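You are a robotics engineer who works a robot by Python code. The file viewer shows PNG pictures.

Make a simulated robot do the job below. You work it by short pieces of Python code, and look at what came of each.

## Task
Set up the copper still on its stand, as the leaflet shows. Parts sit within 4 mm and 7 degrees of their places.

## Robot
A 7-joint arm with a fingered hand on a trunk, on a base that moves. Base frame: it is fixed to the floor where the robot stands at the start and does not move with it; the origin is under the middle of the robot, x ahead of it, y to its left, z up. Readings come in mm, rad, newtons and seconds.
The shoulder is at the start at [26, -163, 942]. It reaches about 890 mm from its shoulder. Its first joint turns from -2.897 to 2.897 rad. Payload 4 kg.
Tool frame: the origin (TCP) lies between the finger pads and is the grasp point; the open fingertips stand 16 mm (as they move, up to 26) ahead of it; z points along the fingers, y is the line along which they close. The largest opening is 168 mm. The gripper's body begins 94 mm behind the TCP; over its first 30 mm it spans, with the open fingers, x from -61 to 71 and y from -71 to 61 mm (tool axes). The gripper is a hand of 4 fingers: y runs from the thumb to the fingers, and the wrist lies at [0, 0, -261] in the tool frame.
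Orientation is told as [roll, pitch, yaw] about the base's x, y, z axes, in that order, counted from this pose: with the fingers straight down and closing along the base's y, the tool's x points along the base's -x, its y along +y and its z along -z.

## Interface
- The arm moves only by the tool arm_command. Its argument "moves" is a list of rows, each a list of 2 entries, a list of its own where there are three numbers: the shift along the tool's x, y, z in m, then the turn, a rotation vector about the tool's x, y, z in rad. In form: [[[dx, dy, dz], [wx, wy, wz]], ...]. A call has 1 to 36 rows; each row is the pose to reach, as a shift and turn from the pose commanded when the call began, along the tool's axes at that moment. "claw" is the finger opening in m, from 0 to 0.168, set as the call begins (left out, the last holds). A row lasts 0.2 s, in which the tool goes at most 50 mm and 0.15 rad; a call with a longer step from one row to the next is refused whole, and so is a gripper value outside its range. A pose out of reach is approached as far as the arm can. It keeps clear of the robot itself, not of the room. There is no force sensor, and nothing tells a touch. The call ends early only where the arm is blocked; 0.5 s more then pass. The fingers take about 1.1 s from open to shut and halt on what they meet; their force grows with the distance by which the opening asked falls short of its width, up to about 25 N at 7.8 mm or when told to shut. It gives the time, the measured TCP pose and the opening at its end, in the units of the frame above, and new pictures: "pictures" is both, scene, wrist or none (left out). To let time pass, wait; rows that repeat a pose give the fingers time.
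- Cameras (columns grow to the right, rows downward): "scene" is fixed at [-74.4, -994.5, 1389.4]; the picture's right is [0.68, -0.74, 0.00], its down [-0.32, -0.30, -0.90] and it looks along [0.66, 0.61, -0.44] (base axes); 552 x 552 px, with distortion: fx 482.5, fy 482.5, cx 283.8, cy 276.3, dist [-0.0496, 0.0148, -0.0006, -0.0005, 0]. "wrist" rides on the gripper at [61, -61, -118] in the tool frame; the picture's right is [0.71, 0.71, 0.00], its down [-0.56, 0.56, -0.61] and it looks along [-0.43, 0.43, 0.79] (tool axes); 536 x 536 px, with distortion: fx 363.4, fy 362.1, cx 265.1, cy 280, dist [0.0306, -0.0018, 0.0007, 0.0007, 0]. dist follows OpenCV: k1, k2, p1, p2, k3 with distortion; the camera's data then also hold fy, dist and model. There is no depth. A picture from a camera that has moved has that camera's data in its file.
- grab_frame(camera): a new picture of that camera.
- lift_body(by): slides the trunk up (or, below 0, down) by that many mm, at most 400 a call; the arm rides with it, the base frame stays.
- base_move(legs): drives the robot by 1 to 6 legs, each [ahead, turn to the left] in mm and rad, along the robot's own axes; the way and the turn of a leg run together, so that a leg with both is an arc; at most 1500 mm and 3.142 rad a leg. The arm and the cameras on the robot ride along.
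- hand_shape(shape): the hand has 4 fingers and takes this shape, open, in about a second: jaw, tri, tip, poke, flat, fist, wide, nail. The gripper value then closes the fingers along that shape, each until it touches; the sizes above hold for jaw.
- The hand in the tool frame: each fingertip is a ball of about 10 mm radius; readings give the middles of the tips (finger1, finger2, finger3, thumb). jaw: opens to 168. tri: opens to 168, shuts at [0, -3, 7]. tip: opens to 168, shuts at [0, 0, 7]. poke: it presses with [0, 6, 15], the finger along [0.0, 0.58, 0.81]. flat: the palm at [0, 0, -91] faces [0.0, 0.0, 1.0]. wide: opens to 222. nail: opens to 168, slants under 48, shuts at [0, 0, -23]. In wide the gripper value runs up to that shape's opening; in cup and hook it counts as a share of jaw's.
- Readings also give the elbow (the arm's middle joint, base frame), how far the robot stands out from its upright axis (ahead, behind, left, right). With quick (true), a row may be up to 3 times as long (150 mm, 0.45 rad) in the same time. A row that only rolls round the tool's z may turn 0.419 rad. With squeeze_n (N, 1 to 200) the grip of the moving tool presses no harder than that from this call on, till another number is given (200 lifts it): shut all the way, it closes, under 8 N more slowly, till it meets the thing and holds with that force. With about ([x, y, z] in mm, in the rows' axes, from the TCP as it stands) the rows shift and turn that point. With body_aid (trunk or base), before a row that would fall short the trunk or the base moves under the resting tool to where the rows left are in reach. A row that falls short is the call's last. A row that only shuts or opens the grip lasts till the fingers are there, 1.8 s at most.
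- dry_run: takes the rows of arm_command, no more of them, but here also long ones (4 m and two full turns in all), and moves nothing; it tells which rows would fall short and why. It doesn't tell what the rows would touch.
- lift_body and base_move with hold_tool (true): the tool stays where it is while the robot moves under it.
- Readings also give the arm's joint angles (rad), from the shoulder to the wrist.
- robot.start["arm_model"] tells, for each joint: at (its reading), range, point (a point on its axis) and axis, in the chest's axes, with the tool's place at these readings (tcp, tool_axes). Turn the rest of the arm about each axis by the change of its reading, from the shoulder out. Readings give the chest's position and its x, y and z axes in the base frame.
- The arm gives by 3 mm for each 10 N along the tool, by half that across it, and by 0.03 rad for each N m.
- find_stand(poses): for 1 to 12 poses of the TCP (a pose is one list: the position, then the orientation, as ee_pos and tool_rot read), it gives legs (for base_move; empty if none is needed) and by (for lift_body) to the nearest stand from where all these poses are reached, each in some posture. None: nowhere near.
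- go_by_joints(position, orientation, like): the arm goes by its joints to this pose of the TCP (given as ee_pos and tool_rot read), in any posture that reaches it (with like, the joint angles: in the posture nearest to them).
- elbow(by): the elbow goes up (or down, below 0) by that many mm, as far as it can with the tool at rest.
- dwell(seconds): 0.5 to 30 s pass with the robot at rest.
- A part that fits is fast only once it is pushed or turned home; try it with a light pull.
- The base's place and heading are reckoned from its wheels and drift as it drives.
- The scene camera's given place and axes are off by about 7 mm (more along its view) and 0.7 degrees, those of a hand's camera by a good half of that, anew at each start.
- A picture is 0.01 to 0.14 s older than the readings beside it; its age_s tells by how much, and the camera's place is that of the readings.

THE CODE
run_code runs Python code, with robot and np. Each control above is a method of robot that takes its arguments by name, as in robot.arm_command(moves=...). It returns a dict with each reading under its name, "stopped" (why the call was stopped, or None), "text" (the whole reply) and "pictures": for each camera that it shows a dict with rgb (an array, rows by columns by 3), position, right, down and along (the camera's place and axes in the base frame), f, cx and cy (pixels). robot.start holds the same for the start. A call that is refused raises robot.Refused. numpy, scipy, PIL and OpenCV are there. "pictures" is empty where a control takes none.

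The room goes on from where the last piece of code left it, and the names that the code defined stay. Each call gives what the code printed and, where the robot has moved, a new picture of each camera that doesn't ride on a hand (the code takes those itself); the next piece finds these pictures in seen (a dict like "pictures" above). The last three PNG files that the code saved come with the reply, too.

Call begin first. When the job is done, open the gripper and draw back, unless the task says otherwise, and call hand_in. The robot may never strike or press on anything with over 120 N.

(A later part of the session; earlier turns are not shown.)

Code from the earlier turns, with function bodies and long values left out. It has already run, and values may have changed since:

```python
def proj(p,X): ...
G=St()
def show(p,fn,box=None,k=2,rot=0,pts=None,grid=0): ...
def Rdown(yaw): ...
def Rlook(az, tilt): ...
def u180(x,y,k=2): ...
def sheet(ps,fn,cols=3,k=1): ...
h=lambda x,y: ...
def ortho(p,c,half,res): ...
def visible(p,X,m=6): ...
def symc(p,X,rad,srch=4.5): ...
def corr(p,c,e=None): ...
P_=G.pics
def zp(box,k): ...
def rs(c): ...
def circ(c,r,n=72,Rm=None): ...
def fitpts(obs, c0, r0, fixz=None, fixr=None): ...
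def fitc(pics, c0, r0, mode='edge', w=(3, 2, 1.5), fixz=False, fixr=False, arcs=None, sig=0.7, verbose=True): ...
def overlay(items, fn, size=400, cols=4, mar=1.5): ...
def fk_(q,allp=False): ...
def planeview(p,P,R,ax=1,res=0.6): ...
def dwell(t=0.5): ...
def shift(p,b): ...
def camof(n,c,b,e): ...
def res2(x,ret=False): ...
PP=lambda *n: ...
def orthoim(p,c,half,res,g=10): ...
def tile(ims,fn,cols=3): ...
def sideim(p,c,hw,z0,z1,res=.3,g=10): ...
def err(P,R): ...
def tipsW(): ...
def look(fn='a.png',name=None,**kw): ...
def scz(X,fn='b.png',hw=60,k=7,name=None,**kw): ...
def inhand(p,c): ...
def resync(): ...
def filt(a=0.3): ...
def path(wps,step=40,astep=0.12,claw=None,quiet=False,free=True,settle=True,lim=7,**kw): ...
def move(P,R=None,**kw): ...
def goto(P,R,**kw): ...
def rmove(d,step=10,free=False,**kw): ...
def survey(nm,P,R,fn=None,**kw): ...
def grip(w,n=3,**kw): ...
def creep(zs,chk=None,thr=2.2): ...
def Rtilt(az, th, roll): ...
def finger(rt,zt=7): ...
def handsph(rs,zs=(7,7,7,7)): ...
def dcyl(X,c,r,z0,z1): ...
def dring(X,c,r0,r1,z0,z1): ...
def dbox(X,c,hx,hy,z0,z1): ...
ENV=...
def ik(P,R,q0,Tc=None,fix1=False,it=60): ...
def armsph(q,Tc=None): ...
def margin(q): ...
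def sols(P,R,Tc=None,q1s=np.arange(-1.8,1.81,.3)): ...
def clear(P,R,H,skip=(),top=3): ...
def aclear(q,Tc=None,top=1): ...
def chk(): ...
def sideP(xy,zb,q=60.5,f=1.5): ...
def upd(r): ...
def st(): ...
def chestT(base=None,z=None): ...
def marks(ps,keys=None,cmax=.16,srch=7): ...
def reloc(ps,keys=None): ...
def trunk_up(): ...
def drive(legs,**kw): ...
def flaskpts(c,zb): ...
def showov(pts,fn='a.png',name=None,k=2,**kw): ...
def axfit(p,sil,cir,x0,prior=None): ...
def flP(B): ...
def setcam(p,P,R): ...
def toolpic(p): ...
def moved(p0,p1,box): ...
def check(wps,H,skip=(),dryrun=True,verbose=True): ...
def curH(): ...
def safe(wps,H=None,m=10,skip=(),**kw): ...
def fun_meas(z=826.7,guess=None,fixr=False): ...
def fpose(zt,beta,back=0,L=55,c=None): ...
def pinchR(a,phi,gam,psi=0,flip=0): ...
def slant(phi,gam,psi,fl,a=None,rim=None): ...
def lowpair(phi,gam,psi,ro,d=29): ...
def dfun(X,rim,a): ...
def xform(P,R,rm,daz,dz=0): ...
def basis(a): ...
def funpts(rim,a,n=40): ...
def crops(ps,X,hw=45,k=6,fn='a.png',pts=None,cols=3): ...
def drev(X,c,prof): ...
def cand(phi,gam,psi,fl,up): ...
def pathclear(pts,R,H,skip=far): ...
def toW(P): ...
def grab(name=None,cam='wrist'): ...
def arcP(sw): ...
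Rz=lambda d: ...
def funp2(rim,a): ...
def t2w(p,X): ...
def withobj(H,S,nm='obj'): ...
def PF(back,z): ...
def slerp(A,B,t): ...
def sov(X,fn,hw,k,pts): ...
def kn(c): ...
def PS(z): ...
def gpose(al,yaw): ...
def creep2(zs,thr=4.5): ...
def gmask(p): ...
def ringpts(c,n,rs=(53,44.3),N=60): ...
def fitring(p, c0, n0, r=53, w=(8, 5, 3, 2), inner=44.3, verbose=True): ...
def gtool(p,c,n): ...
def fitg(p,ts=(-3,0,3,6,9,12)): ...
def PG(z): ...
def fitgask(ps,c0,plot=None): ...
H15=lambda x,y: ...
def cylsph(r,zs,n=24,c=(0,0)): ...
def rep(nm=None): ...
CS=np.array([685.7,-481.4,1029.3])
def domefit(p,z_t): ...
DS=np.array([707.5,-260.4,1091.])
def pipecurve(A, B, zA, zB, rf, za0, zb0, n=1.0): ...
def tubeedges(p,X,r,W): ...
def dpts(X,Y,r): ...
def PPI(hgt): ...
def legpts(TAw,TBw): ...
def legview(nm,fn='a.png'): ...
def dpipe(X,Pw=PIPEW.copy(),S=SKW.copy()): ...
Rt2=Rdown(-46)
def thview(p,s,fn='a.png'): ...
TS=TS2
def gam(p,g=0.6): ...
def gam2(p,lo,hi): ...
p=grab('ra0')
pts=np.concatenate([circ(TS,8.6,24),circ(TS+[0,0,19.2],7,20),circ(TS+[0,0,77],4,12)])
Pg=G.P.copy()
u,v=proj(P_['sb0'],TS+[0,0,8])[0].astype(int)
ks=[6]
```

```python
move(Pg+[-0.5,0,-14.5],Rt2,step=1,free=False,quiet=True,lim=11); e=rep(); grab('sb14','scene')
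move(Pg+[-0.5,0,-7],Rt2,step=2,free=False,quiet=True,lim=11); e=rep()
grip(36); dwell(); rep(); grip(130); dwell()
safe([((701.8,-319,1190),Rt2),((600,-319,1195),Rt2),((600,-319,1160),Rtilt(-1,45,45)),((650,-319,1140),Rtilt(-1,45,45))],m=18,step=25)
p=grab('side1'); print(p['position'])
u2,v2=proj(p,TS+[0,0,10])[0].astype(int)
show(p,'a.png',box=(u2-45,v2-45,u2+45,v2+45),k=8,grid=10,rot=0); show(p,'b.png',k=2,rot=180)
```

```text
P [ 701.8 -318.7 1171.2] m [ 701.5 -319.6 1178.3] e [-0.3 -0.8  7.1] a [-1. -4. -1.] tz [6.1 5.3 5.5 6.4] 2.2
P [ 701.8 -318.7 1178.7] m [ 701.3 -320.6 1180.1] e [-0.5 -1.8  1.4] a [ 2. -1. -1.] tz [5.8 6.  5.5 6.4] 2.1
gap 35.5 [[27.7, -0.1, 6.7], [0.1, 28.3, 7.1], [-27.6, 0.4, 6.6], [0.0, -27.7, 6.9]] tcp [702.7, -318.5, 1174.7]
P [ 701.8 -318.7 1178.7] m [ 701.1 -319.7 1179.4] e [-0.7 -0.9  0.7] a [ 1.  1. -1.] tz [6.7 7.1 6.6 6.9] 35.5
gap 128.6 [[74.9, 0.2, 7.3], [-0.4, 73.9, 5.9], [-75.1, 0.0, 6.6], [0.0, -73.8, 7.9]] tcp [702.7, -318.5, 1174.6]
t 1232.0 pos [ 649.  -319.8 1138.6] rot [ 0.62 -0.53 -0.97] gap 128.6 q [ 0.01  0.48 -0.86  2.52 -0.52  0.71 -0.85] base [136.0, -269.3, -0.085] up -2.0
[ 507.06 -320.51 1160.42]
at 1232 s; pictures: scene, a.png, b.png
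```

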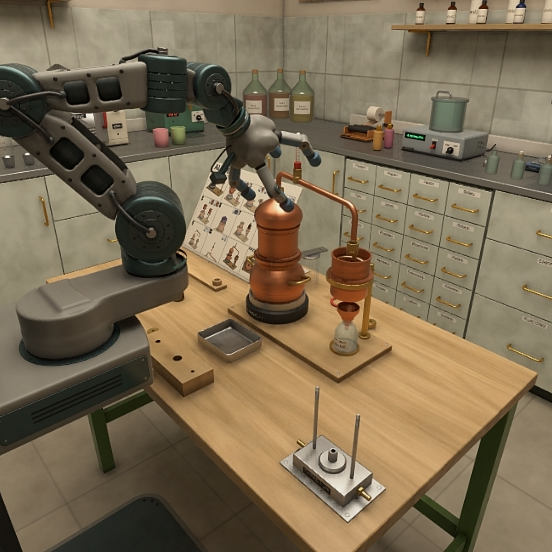

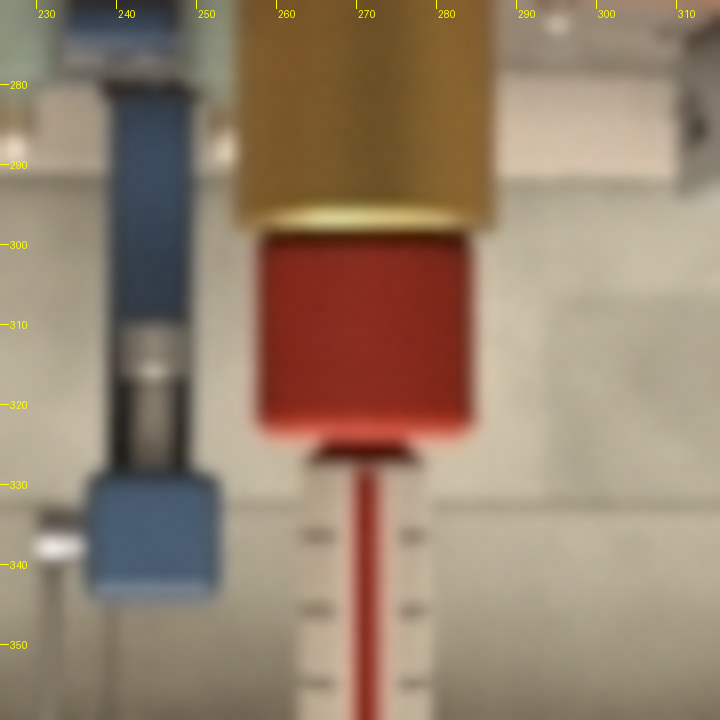

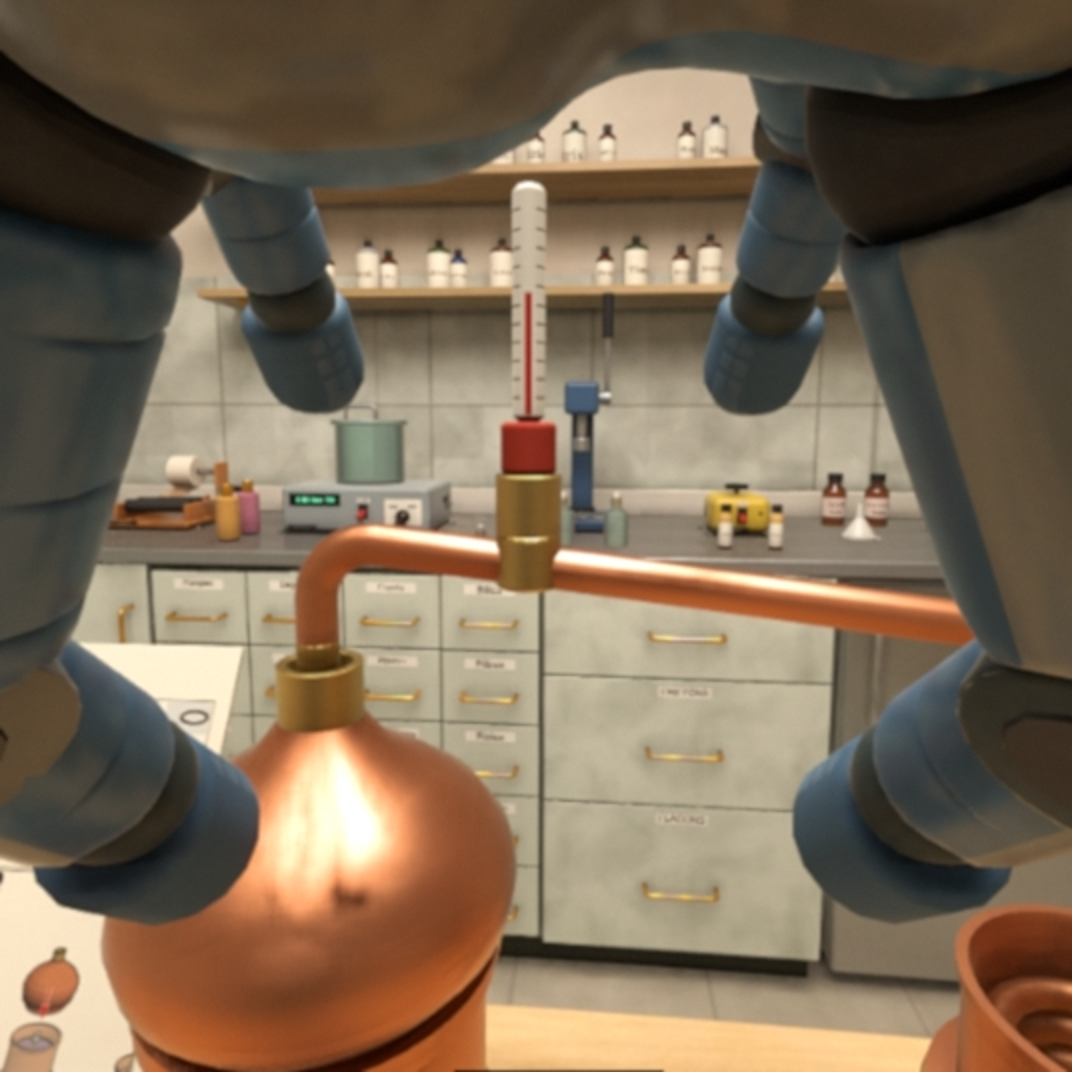

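```python
ENV['thermo']=lambda X,c=TS.copy(): dcyl(X,c[:2],7.5,1146,1219)
DSn=DS+[0.9,0.1,0]; CSn=CS+[0.9,0.1,0]
p=P_['side1']
def ladder(C,r,zs): return np.concatenate([circ(C+[0,0,z],r,24) for z in zs])
u2,v2=proj(p,DSn)[0].astype(int)
tile([show(p,'/tmp/t.jpg',box=(u2-40,v2-45,u2+40,v2+30),k=9,rot=180),show(p,'/tmp/t.jpg',box=(u2-40,v2-45,u2+40,v2+30),k=9,rot=180,pts=proj(p,np.concatenate([ladder(DSn,12,[0,-16]),ladder(DSn,6,[2])])))],'a.png',2)
w=[((600,-319,1150),Rtilt(-1,45,45)),((590,-470,1120),Rtilt(-10,45,45)),((600,-470,1050),Rtilt(-10,45,45))]
print(check(w,curH()))
```

```text
[ 600 -319 1150] [(32.3, 'pipe2', 'f1'), (36.1, 'thermo', 'f1')]
[ 590 -470 1120] [(42.3, 'thermo', 'f1'), (46.1, 'pipe2', 'f1')]
[ 600 -470 1050] [(26.2, 'pipe2', 'f1'), (76.8, 'coil', 'f1')]
every row is in reach
26.2
at 1232 s; pictures: scene, a.png
```

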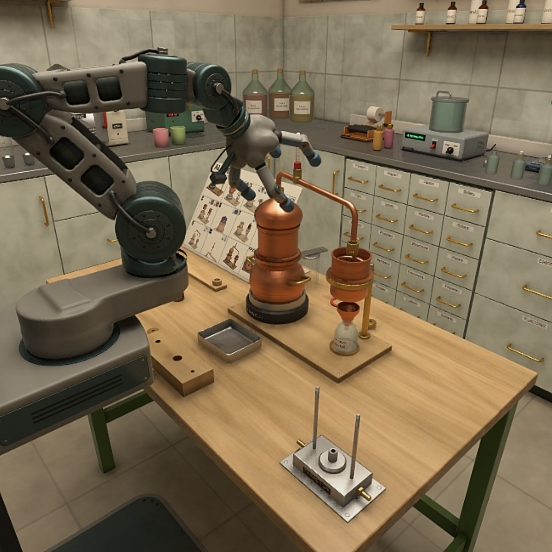

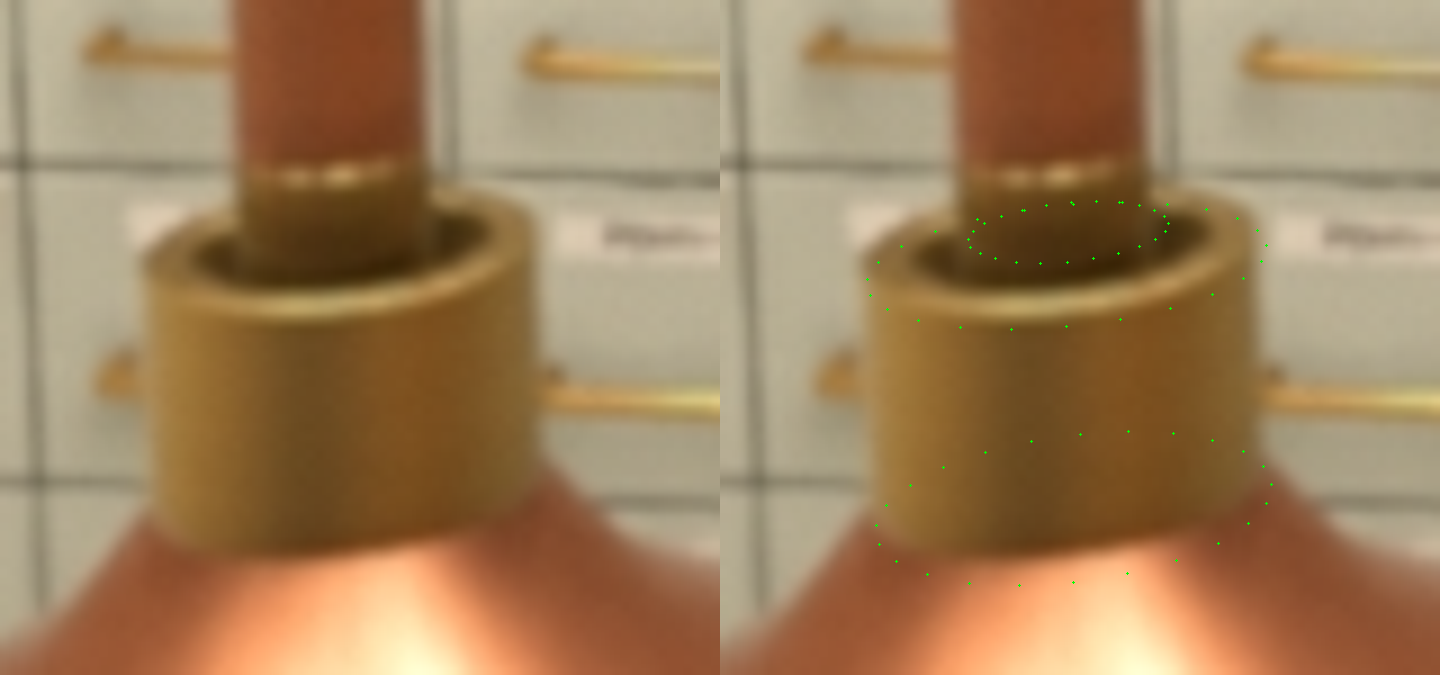

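```python
safe(w,m=20,step=25)
print(aclear(np.array(G.r['joint angles'])))
p=grab('side2'); u2,v2=proj(p,CSn)[0].astype(int); print(p['position'],np.linalg.norm(p['position']-CSn))
tile([show(p,'/tmp/t.jpg',box=(u2-40,v2-50,u2+40,v2+30),k=9,rot=180),show(p,'/tmp/t.jpg',box=(u2-40,v2-50,u2+40,v2+30),k=9,rot=180,pts=proj(p,np.concatenate([ladder(CSn,12,[0,-16]),ladder(CSn,6,[6])])))],'a.png',2)
show(p,'b.png',k=2,rot=180)
ks=['n4','n7','n8']
tile([show(P_[k],'/tmp/t.jpg',box=(440,130,536,250),k=5,rot=180) for k in ks]+[show(P_[k],'/tmp/t.jpg',box=(0,60,96,180),k=5,rot=180) for k in ks],'c.png',3)
```

```text
t 1237.2 pos [ 599.7 -468.9 1050.9] rot [ 0.61 -0.53 -1.13] gap 128.6 q [-0.42  1.86 -0.14  2.42 -0.86  0.44 -1.56] base [136.0, -269.3, -0.085] up -2.0
[(239.1, 'pipe2', 'fore2')]
[ 459.43 -446.78 1072.34] 233.77423410093652
at 1237 s; pictures: scene, a.png, b.png, c.png
```

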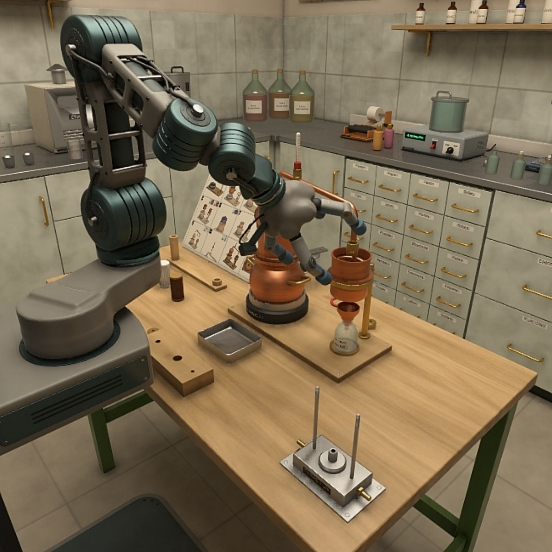

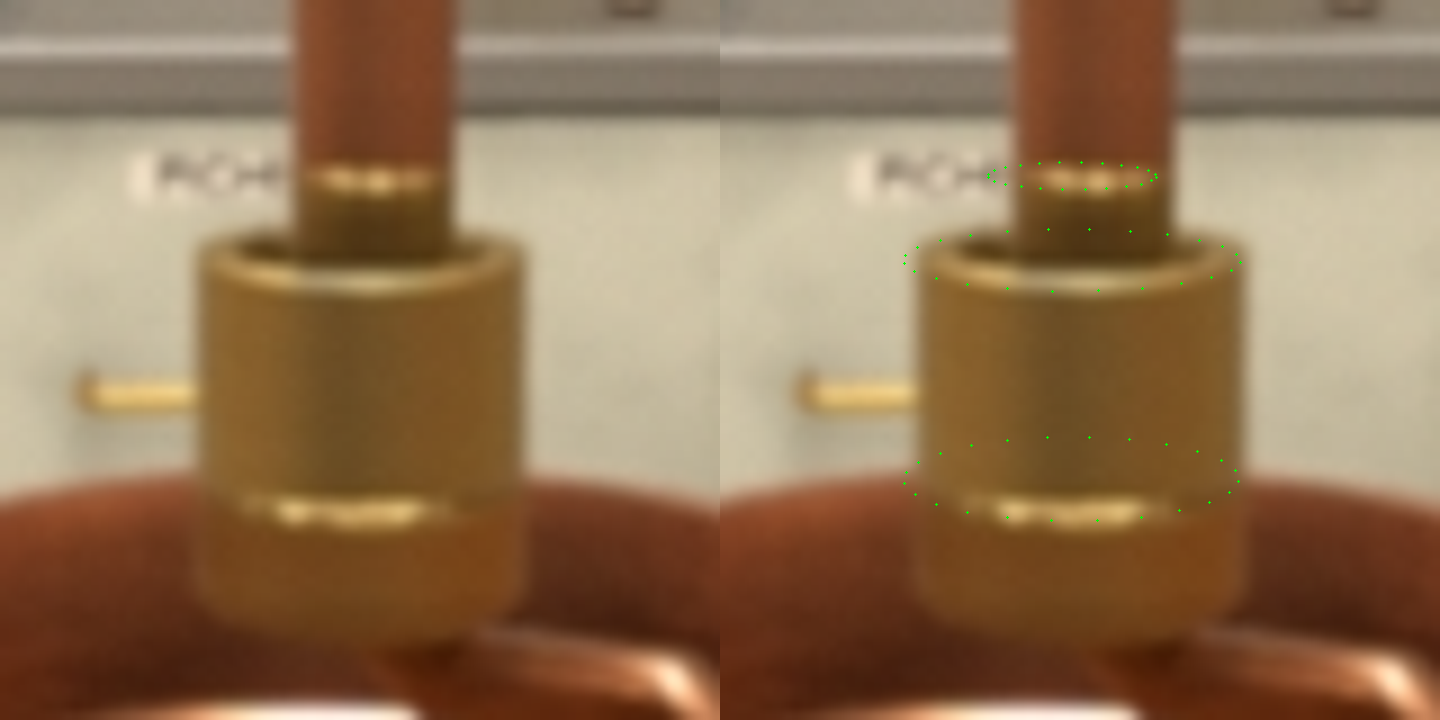

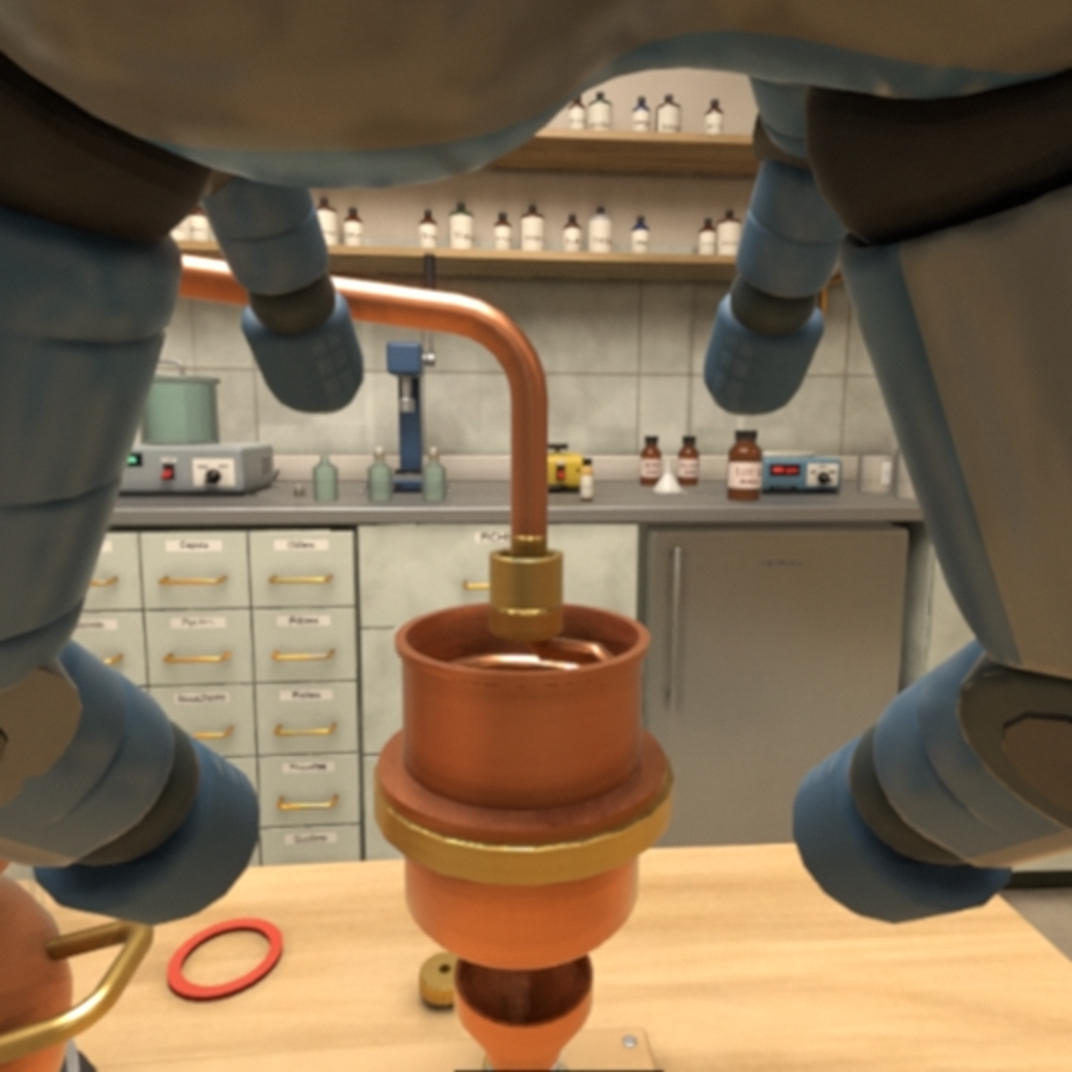

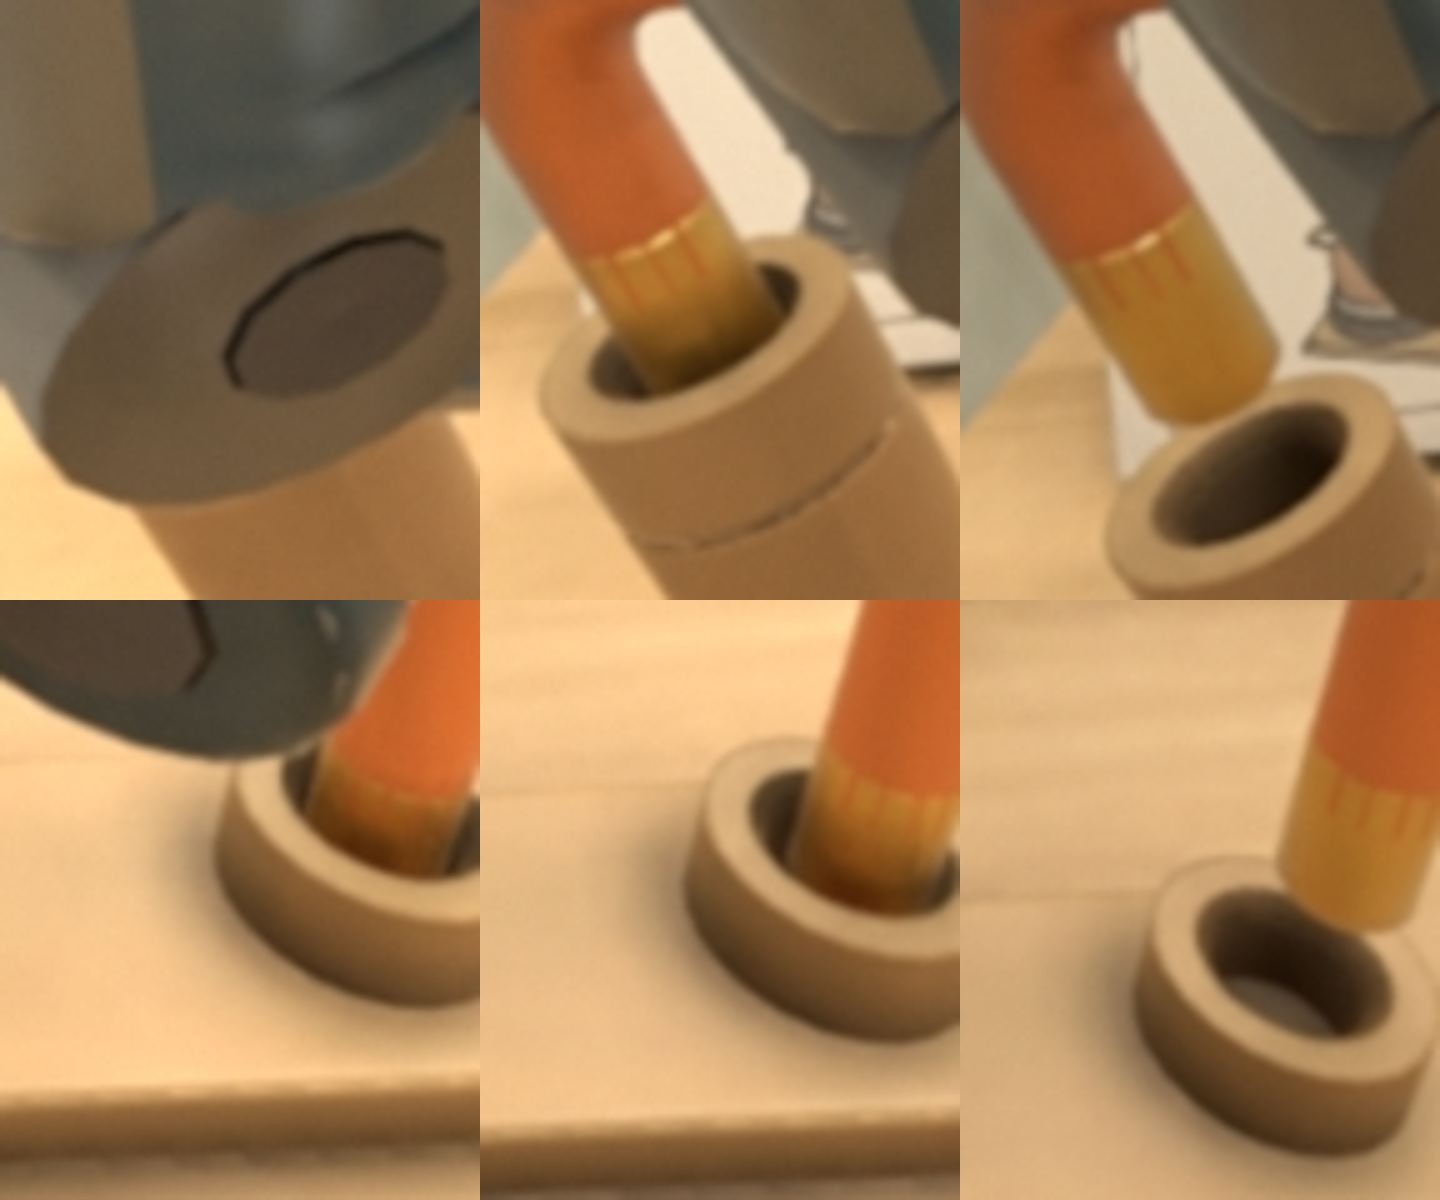

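```python
safe([((570,-460,1080),Rtilt(-10,45,45))],m=20,step=25)
drive([[-140,0]])
R45=Rtilt(-2,45,45)
w=[((480,-300,1040),R45),((560,-255,1005),R45)]
print(check(w,curH()))
safe(w,m=20,step=25); p=grab('side3'); show(p,'a.png',k=2,rot=180)
w=[((545,-255,900),R45)]
print(check(w,curH()))
safe(w,m=20,step=25); p=grab('side4'); show(p,'b.png',k=2,rot=180); print(aclear(np.array(G.r['joint angles'])))
```

```text
t 1238.5 pos [ 572.2 -459.4 1081.1] rot [ 0.61 -0.53 -1.13] gap 128.6 q [-0.48  2.05 -0.2   2.37 -1.    0.58 -1.52] base [136.0, -269.3, -0.085] up -2.0
None
t 1240.5 pos [ 436.2 -447.8 1079.6] rot [ 0.61 -0.53 -1.13] gap 128.6 q [-0.48  2.05 -0.2   2.37 -1.    0.58 -1.52] base [-3.9, -256.2, -0.079] up -3.0
[ 480 -300 1040] [(120.7, 'dome', 'f1'), (138.6, 'col', 'f1')]
[ 560 -255 1005] [(50.6, 'dome', 'f2'), (63.5, 'col', 'f2')]
every row is in reach
50.6
t 1244.2 pos [ 560.3 -253.6 1007.6] rot [ 0.62 -0.53 -0.99] gap 128.6 q [-1.15  1.67  0.07  2.33 -0.39  0.04 -1.18] base [-3.8, -256.2, -0.079] up -3.0
[ 545 -255  900] [(51.6, 'dome', 'f2'), (61.7, 'col', 'f2')]
every row is in reach
51.6
t 1246.3 pos [ 544.  -258.9  903.3] rot [ 0.62 -0.53 -0.99] gap 128.6 q [-1.17  1.76  0.4   2.41 -0.46 -0.32 -1.41] base [-3.8, -256.2, -0.079] up -3.0
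[(239.9, 'block', 'fore2')]
at 1246 s; pictures: scene, a.png, b.png
```

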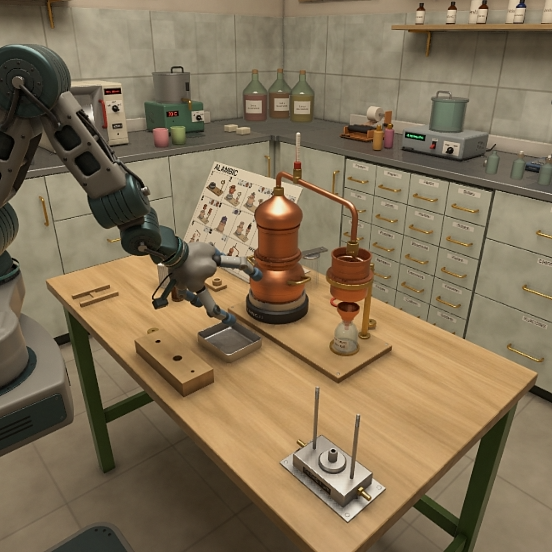

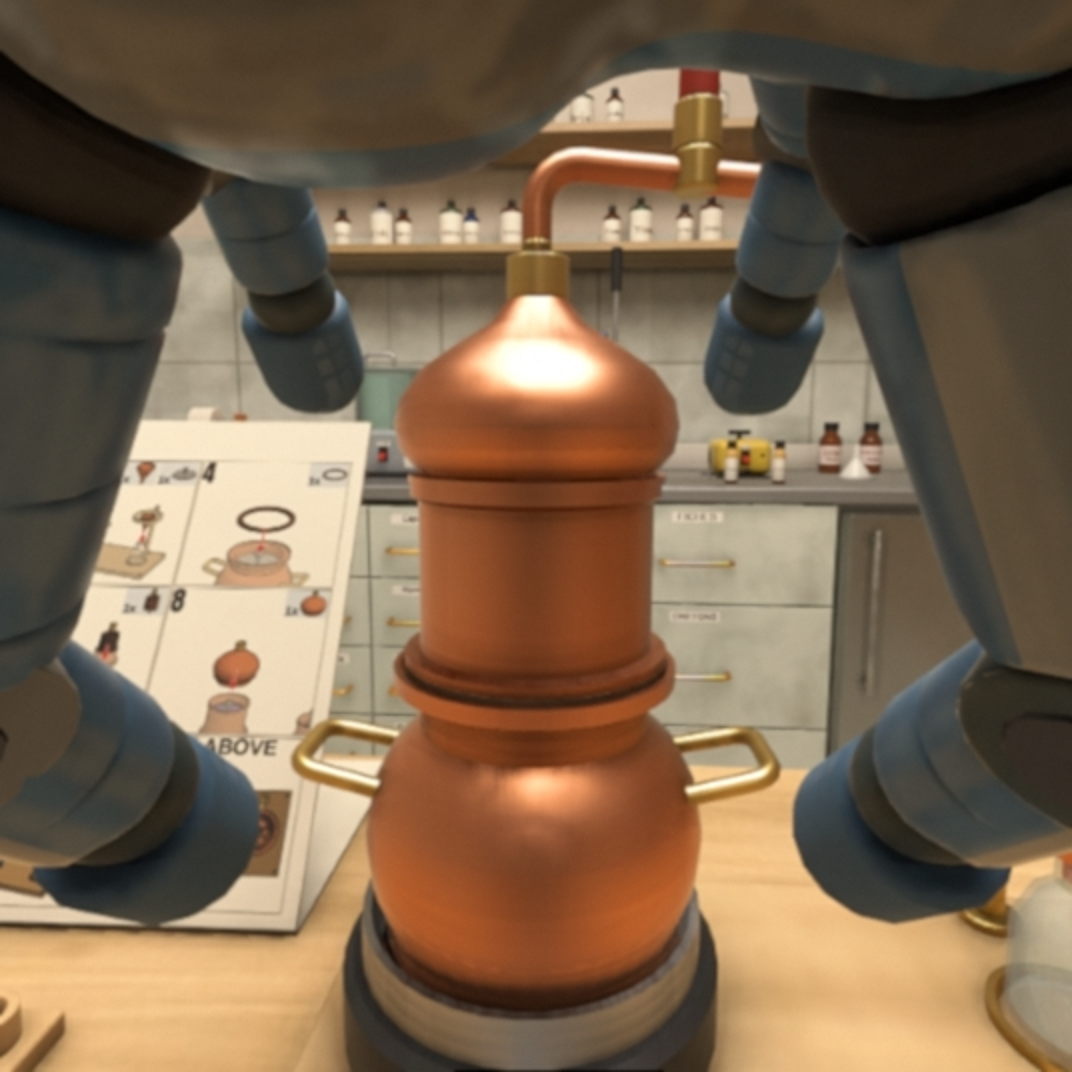

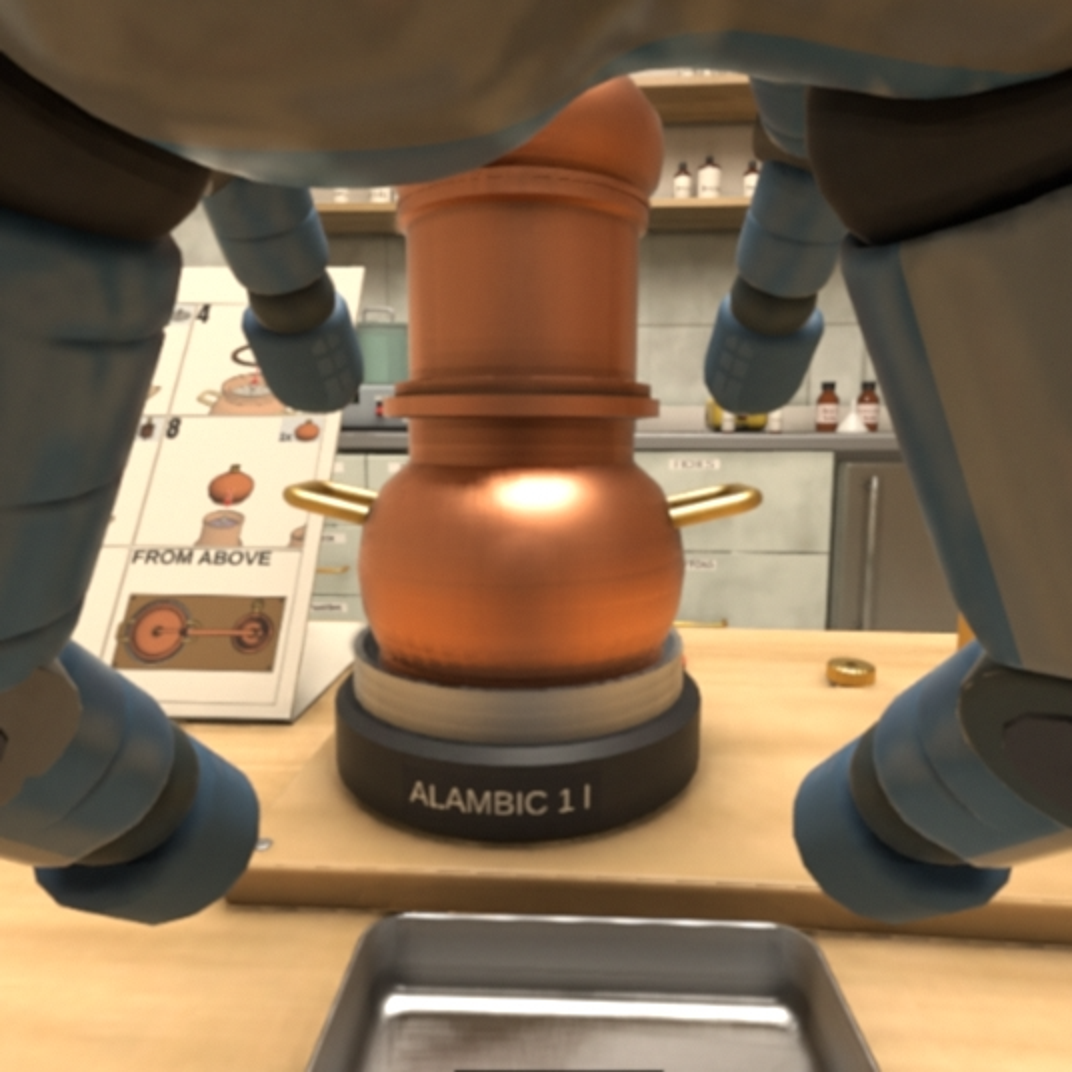

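```python
def showr(p,box,k): # box in rotated (upright) pixel coords
    x0,y0,x1,y1=box; return show(p,'/tmp/t.jpg',box=(536-x1,536-y1,536-x0,536-y0),k=k,rot=180)
tile([showr(P_['side3'],(190,220,346,270),7),showr(P_['side4'],(185,180,341,230),7)],'a.png',1)
Rb=Rtilt(-15,45,45)
w=[((520,-300,930),R45),((560,-450,905),Rb)]
print(check(w,curH()))
safe(w,m=20,step=25); p=grab('side5'); show(p,'b.png',k=2,rot=180); print(aclear(np.array(G.r['joint angles'])))
```

```text
[ 520 -300  930] [(60.2, 'tray', 'f0'), (65.2, 'pot', 'f1')]
[ 560 -450  905] [(42.3, 'uring', 'f1'), (47.2, 'bucket', 'f1')]
every row is in reach
42.3
t 1249.3 pos [ 558.5 -451.1  907.6] rot [ 0.61 -0.52 -1.22] gap 128.6 q [-0.89  1.81  0.55  2.09 -0.5  -0.11 -1.42] base [-3.8, -256.2, -0.079] up -3.0
[(231.4, 'rod1', 'fore2')]
at 1249 s; pictures: scene, a.png, b.png
```

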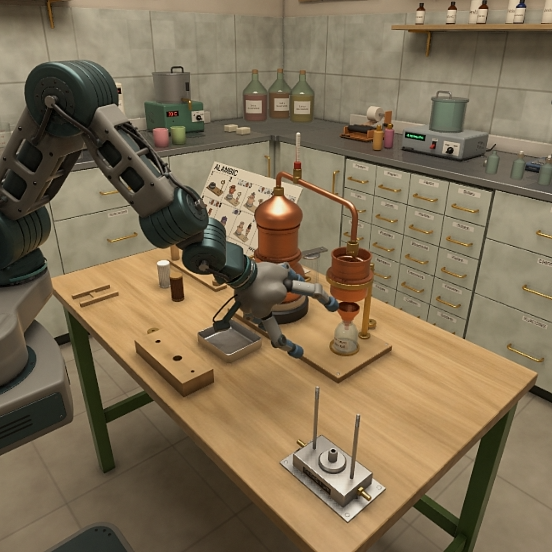

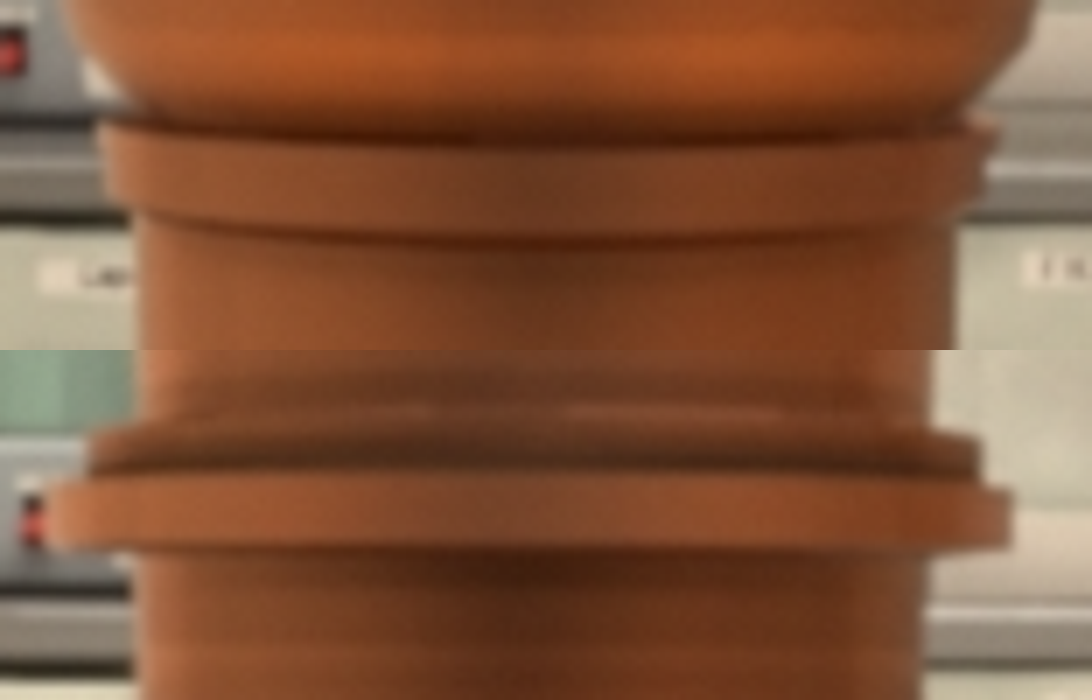

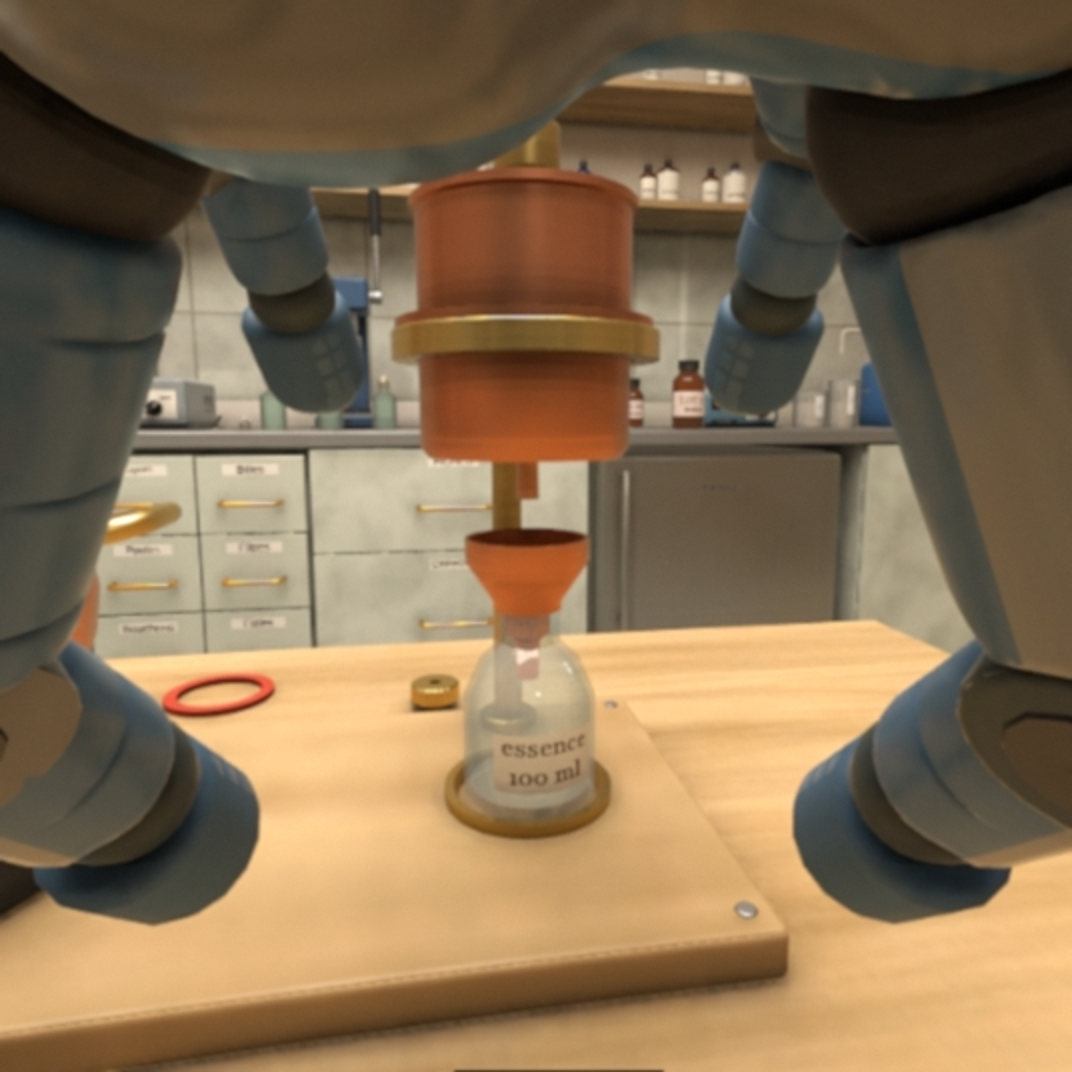

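```python
w=[((500,-420,960),Rb),((420,-330,1100),Rtilt(-5,20,45))]
print(check(w,curH()))
safe(w,m=20,step=30)
upd(robot.dwell(seconds=3))
s=grab('fin','scene'); s0=robot.start['pictures']['scene']
tile([show(s0,'/tmp/t.jpg',box=(30,120,552,540),k=1.8),show(s,'/tmp/t.jpg',box=(30,120,552,540),k=1.8)],'a.png',2)
show(s,'b.png',box=(215,120,405,390),k=4)
print(G.r['finger_gap'])
```

```text
[ 500 -420  960] [(48.7, 'uring', 'f1'), (52.5, 'bucket', 'f1')]
[ 420 -330 1100] [(109.7, 'uring', 'f2'), (109.8, 'bucket', 'f2')]
every row is in reach
48.7
t 1252.3 pos [ 419.1 -330.9 1101.5] rot [ 0.25 -0.24 -0.9 ] gap 128.6 q [-1.01  1.91 -0.21  2.02 -0.56  1.04 -1.16] base [-3.8, -256.2, -0.081] up -3.0
128.6
at 1255 s; pictures: scene, a.png, b.png
```

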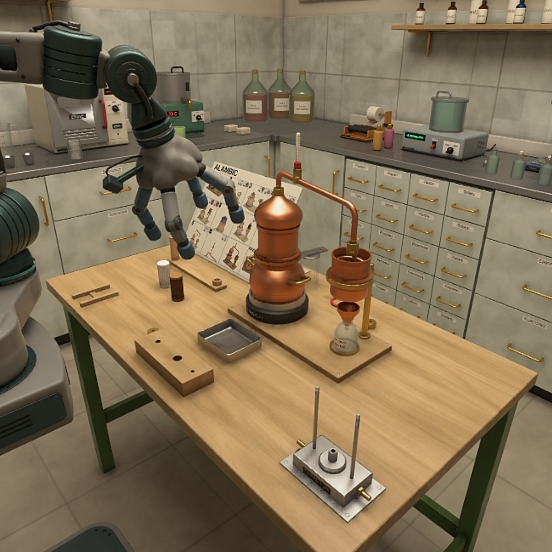

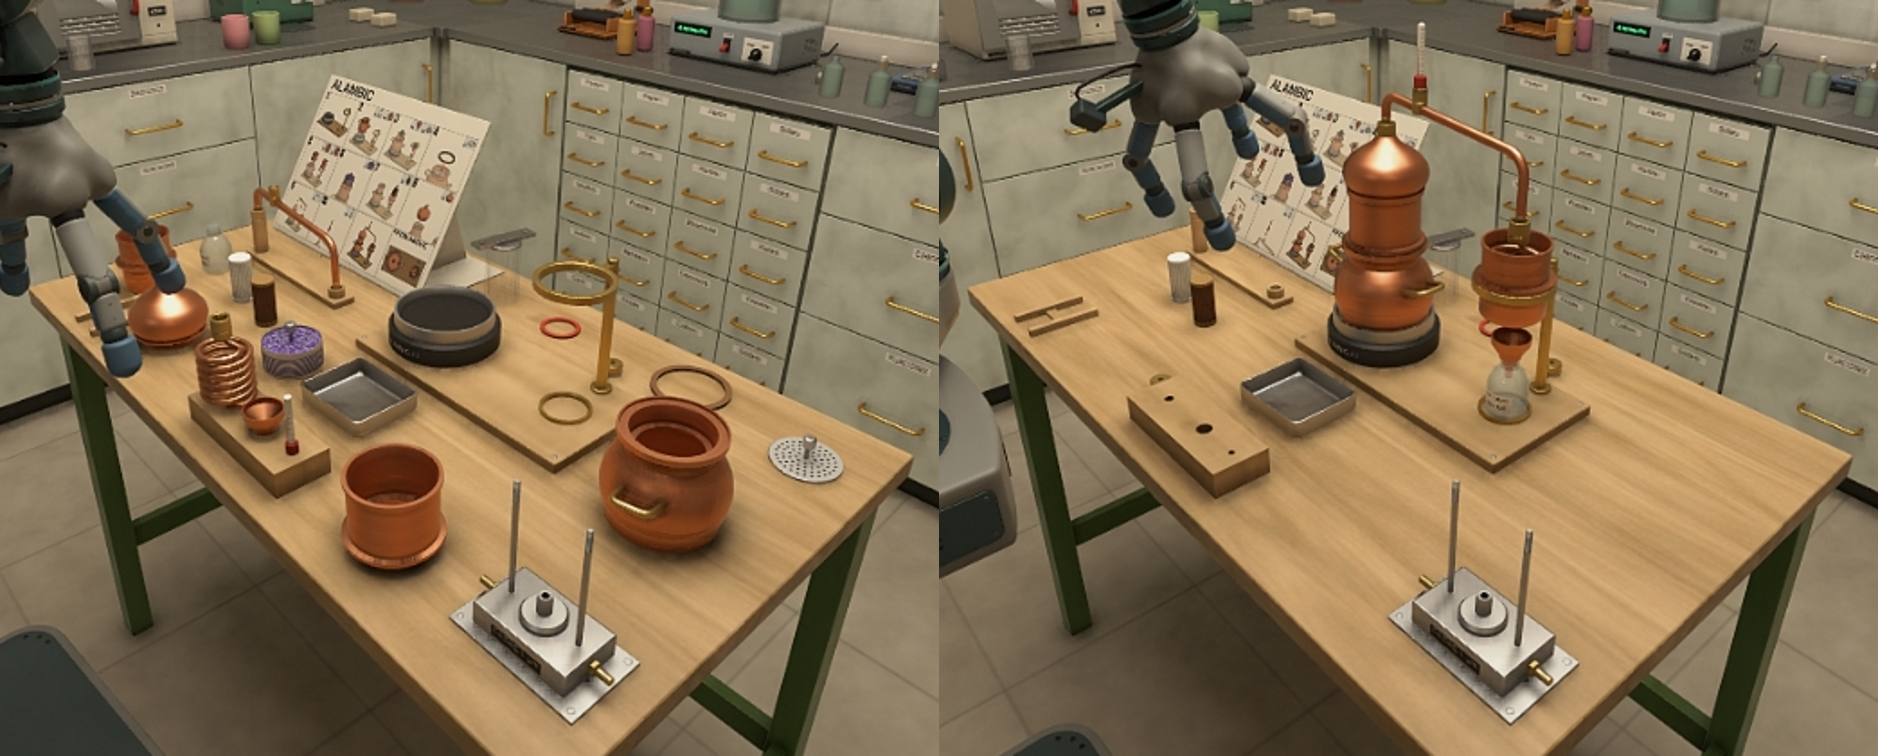

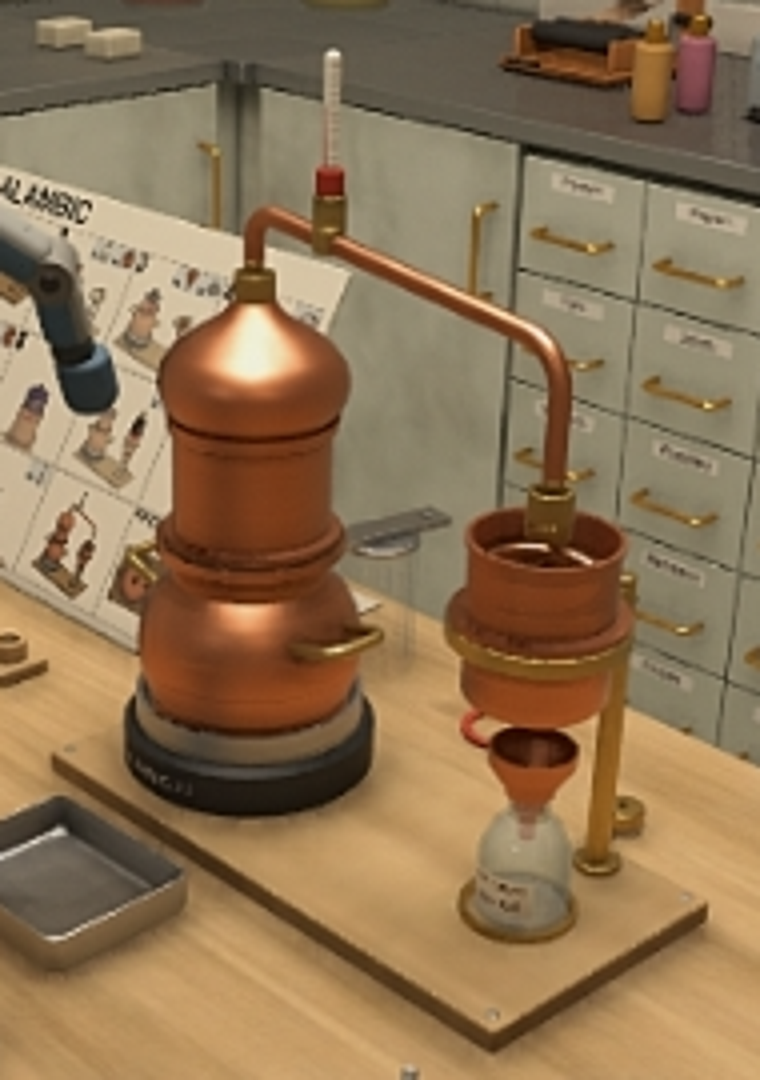

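Request:
hand_in()

```text
Handed in.
```

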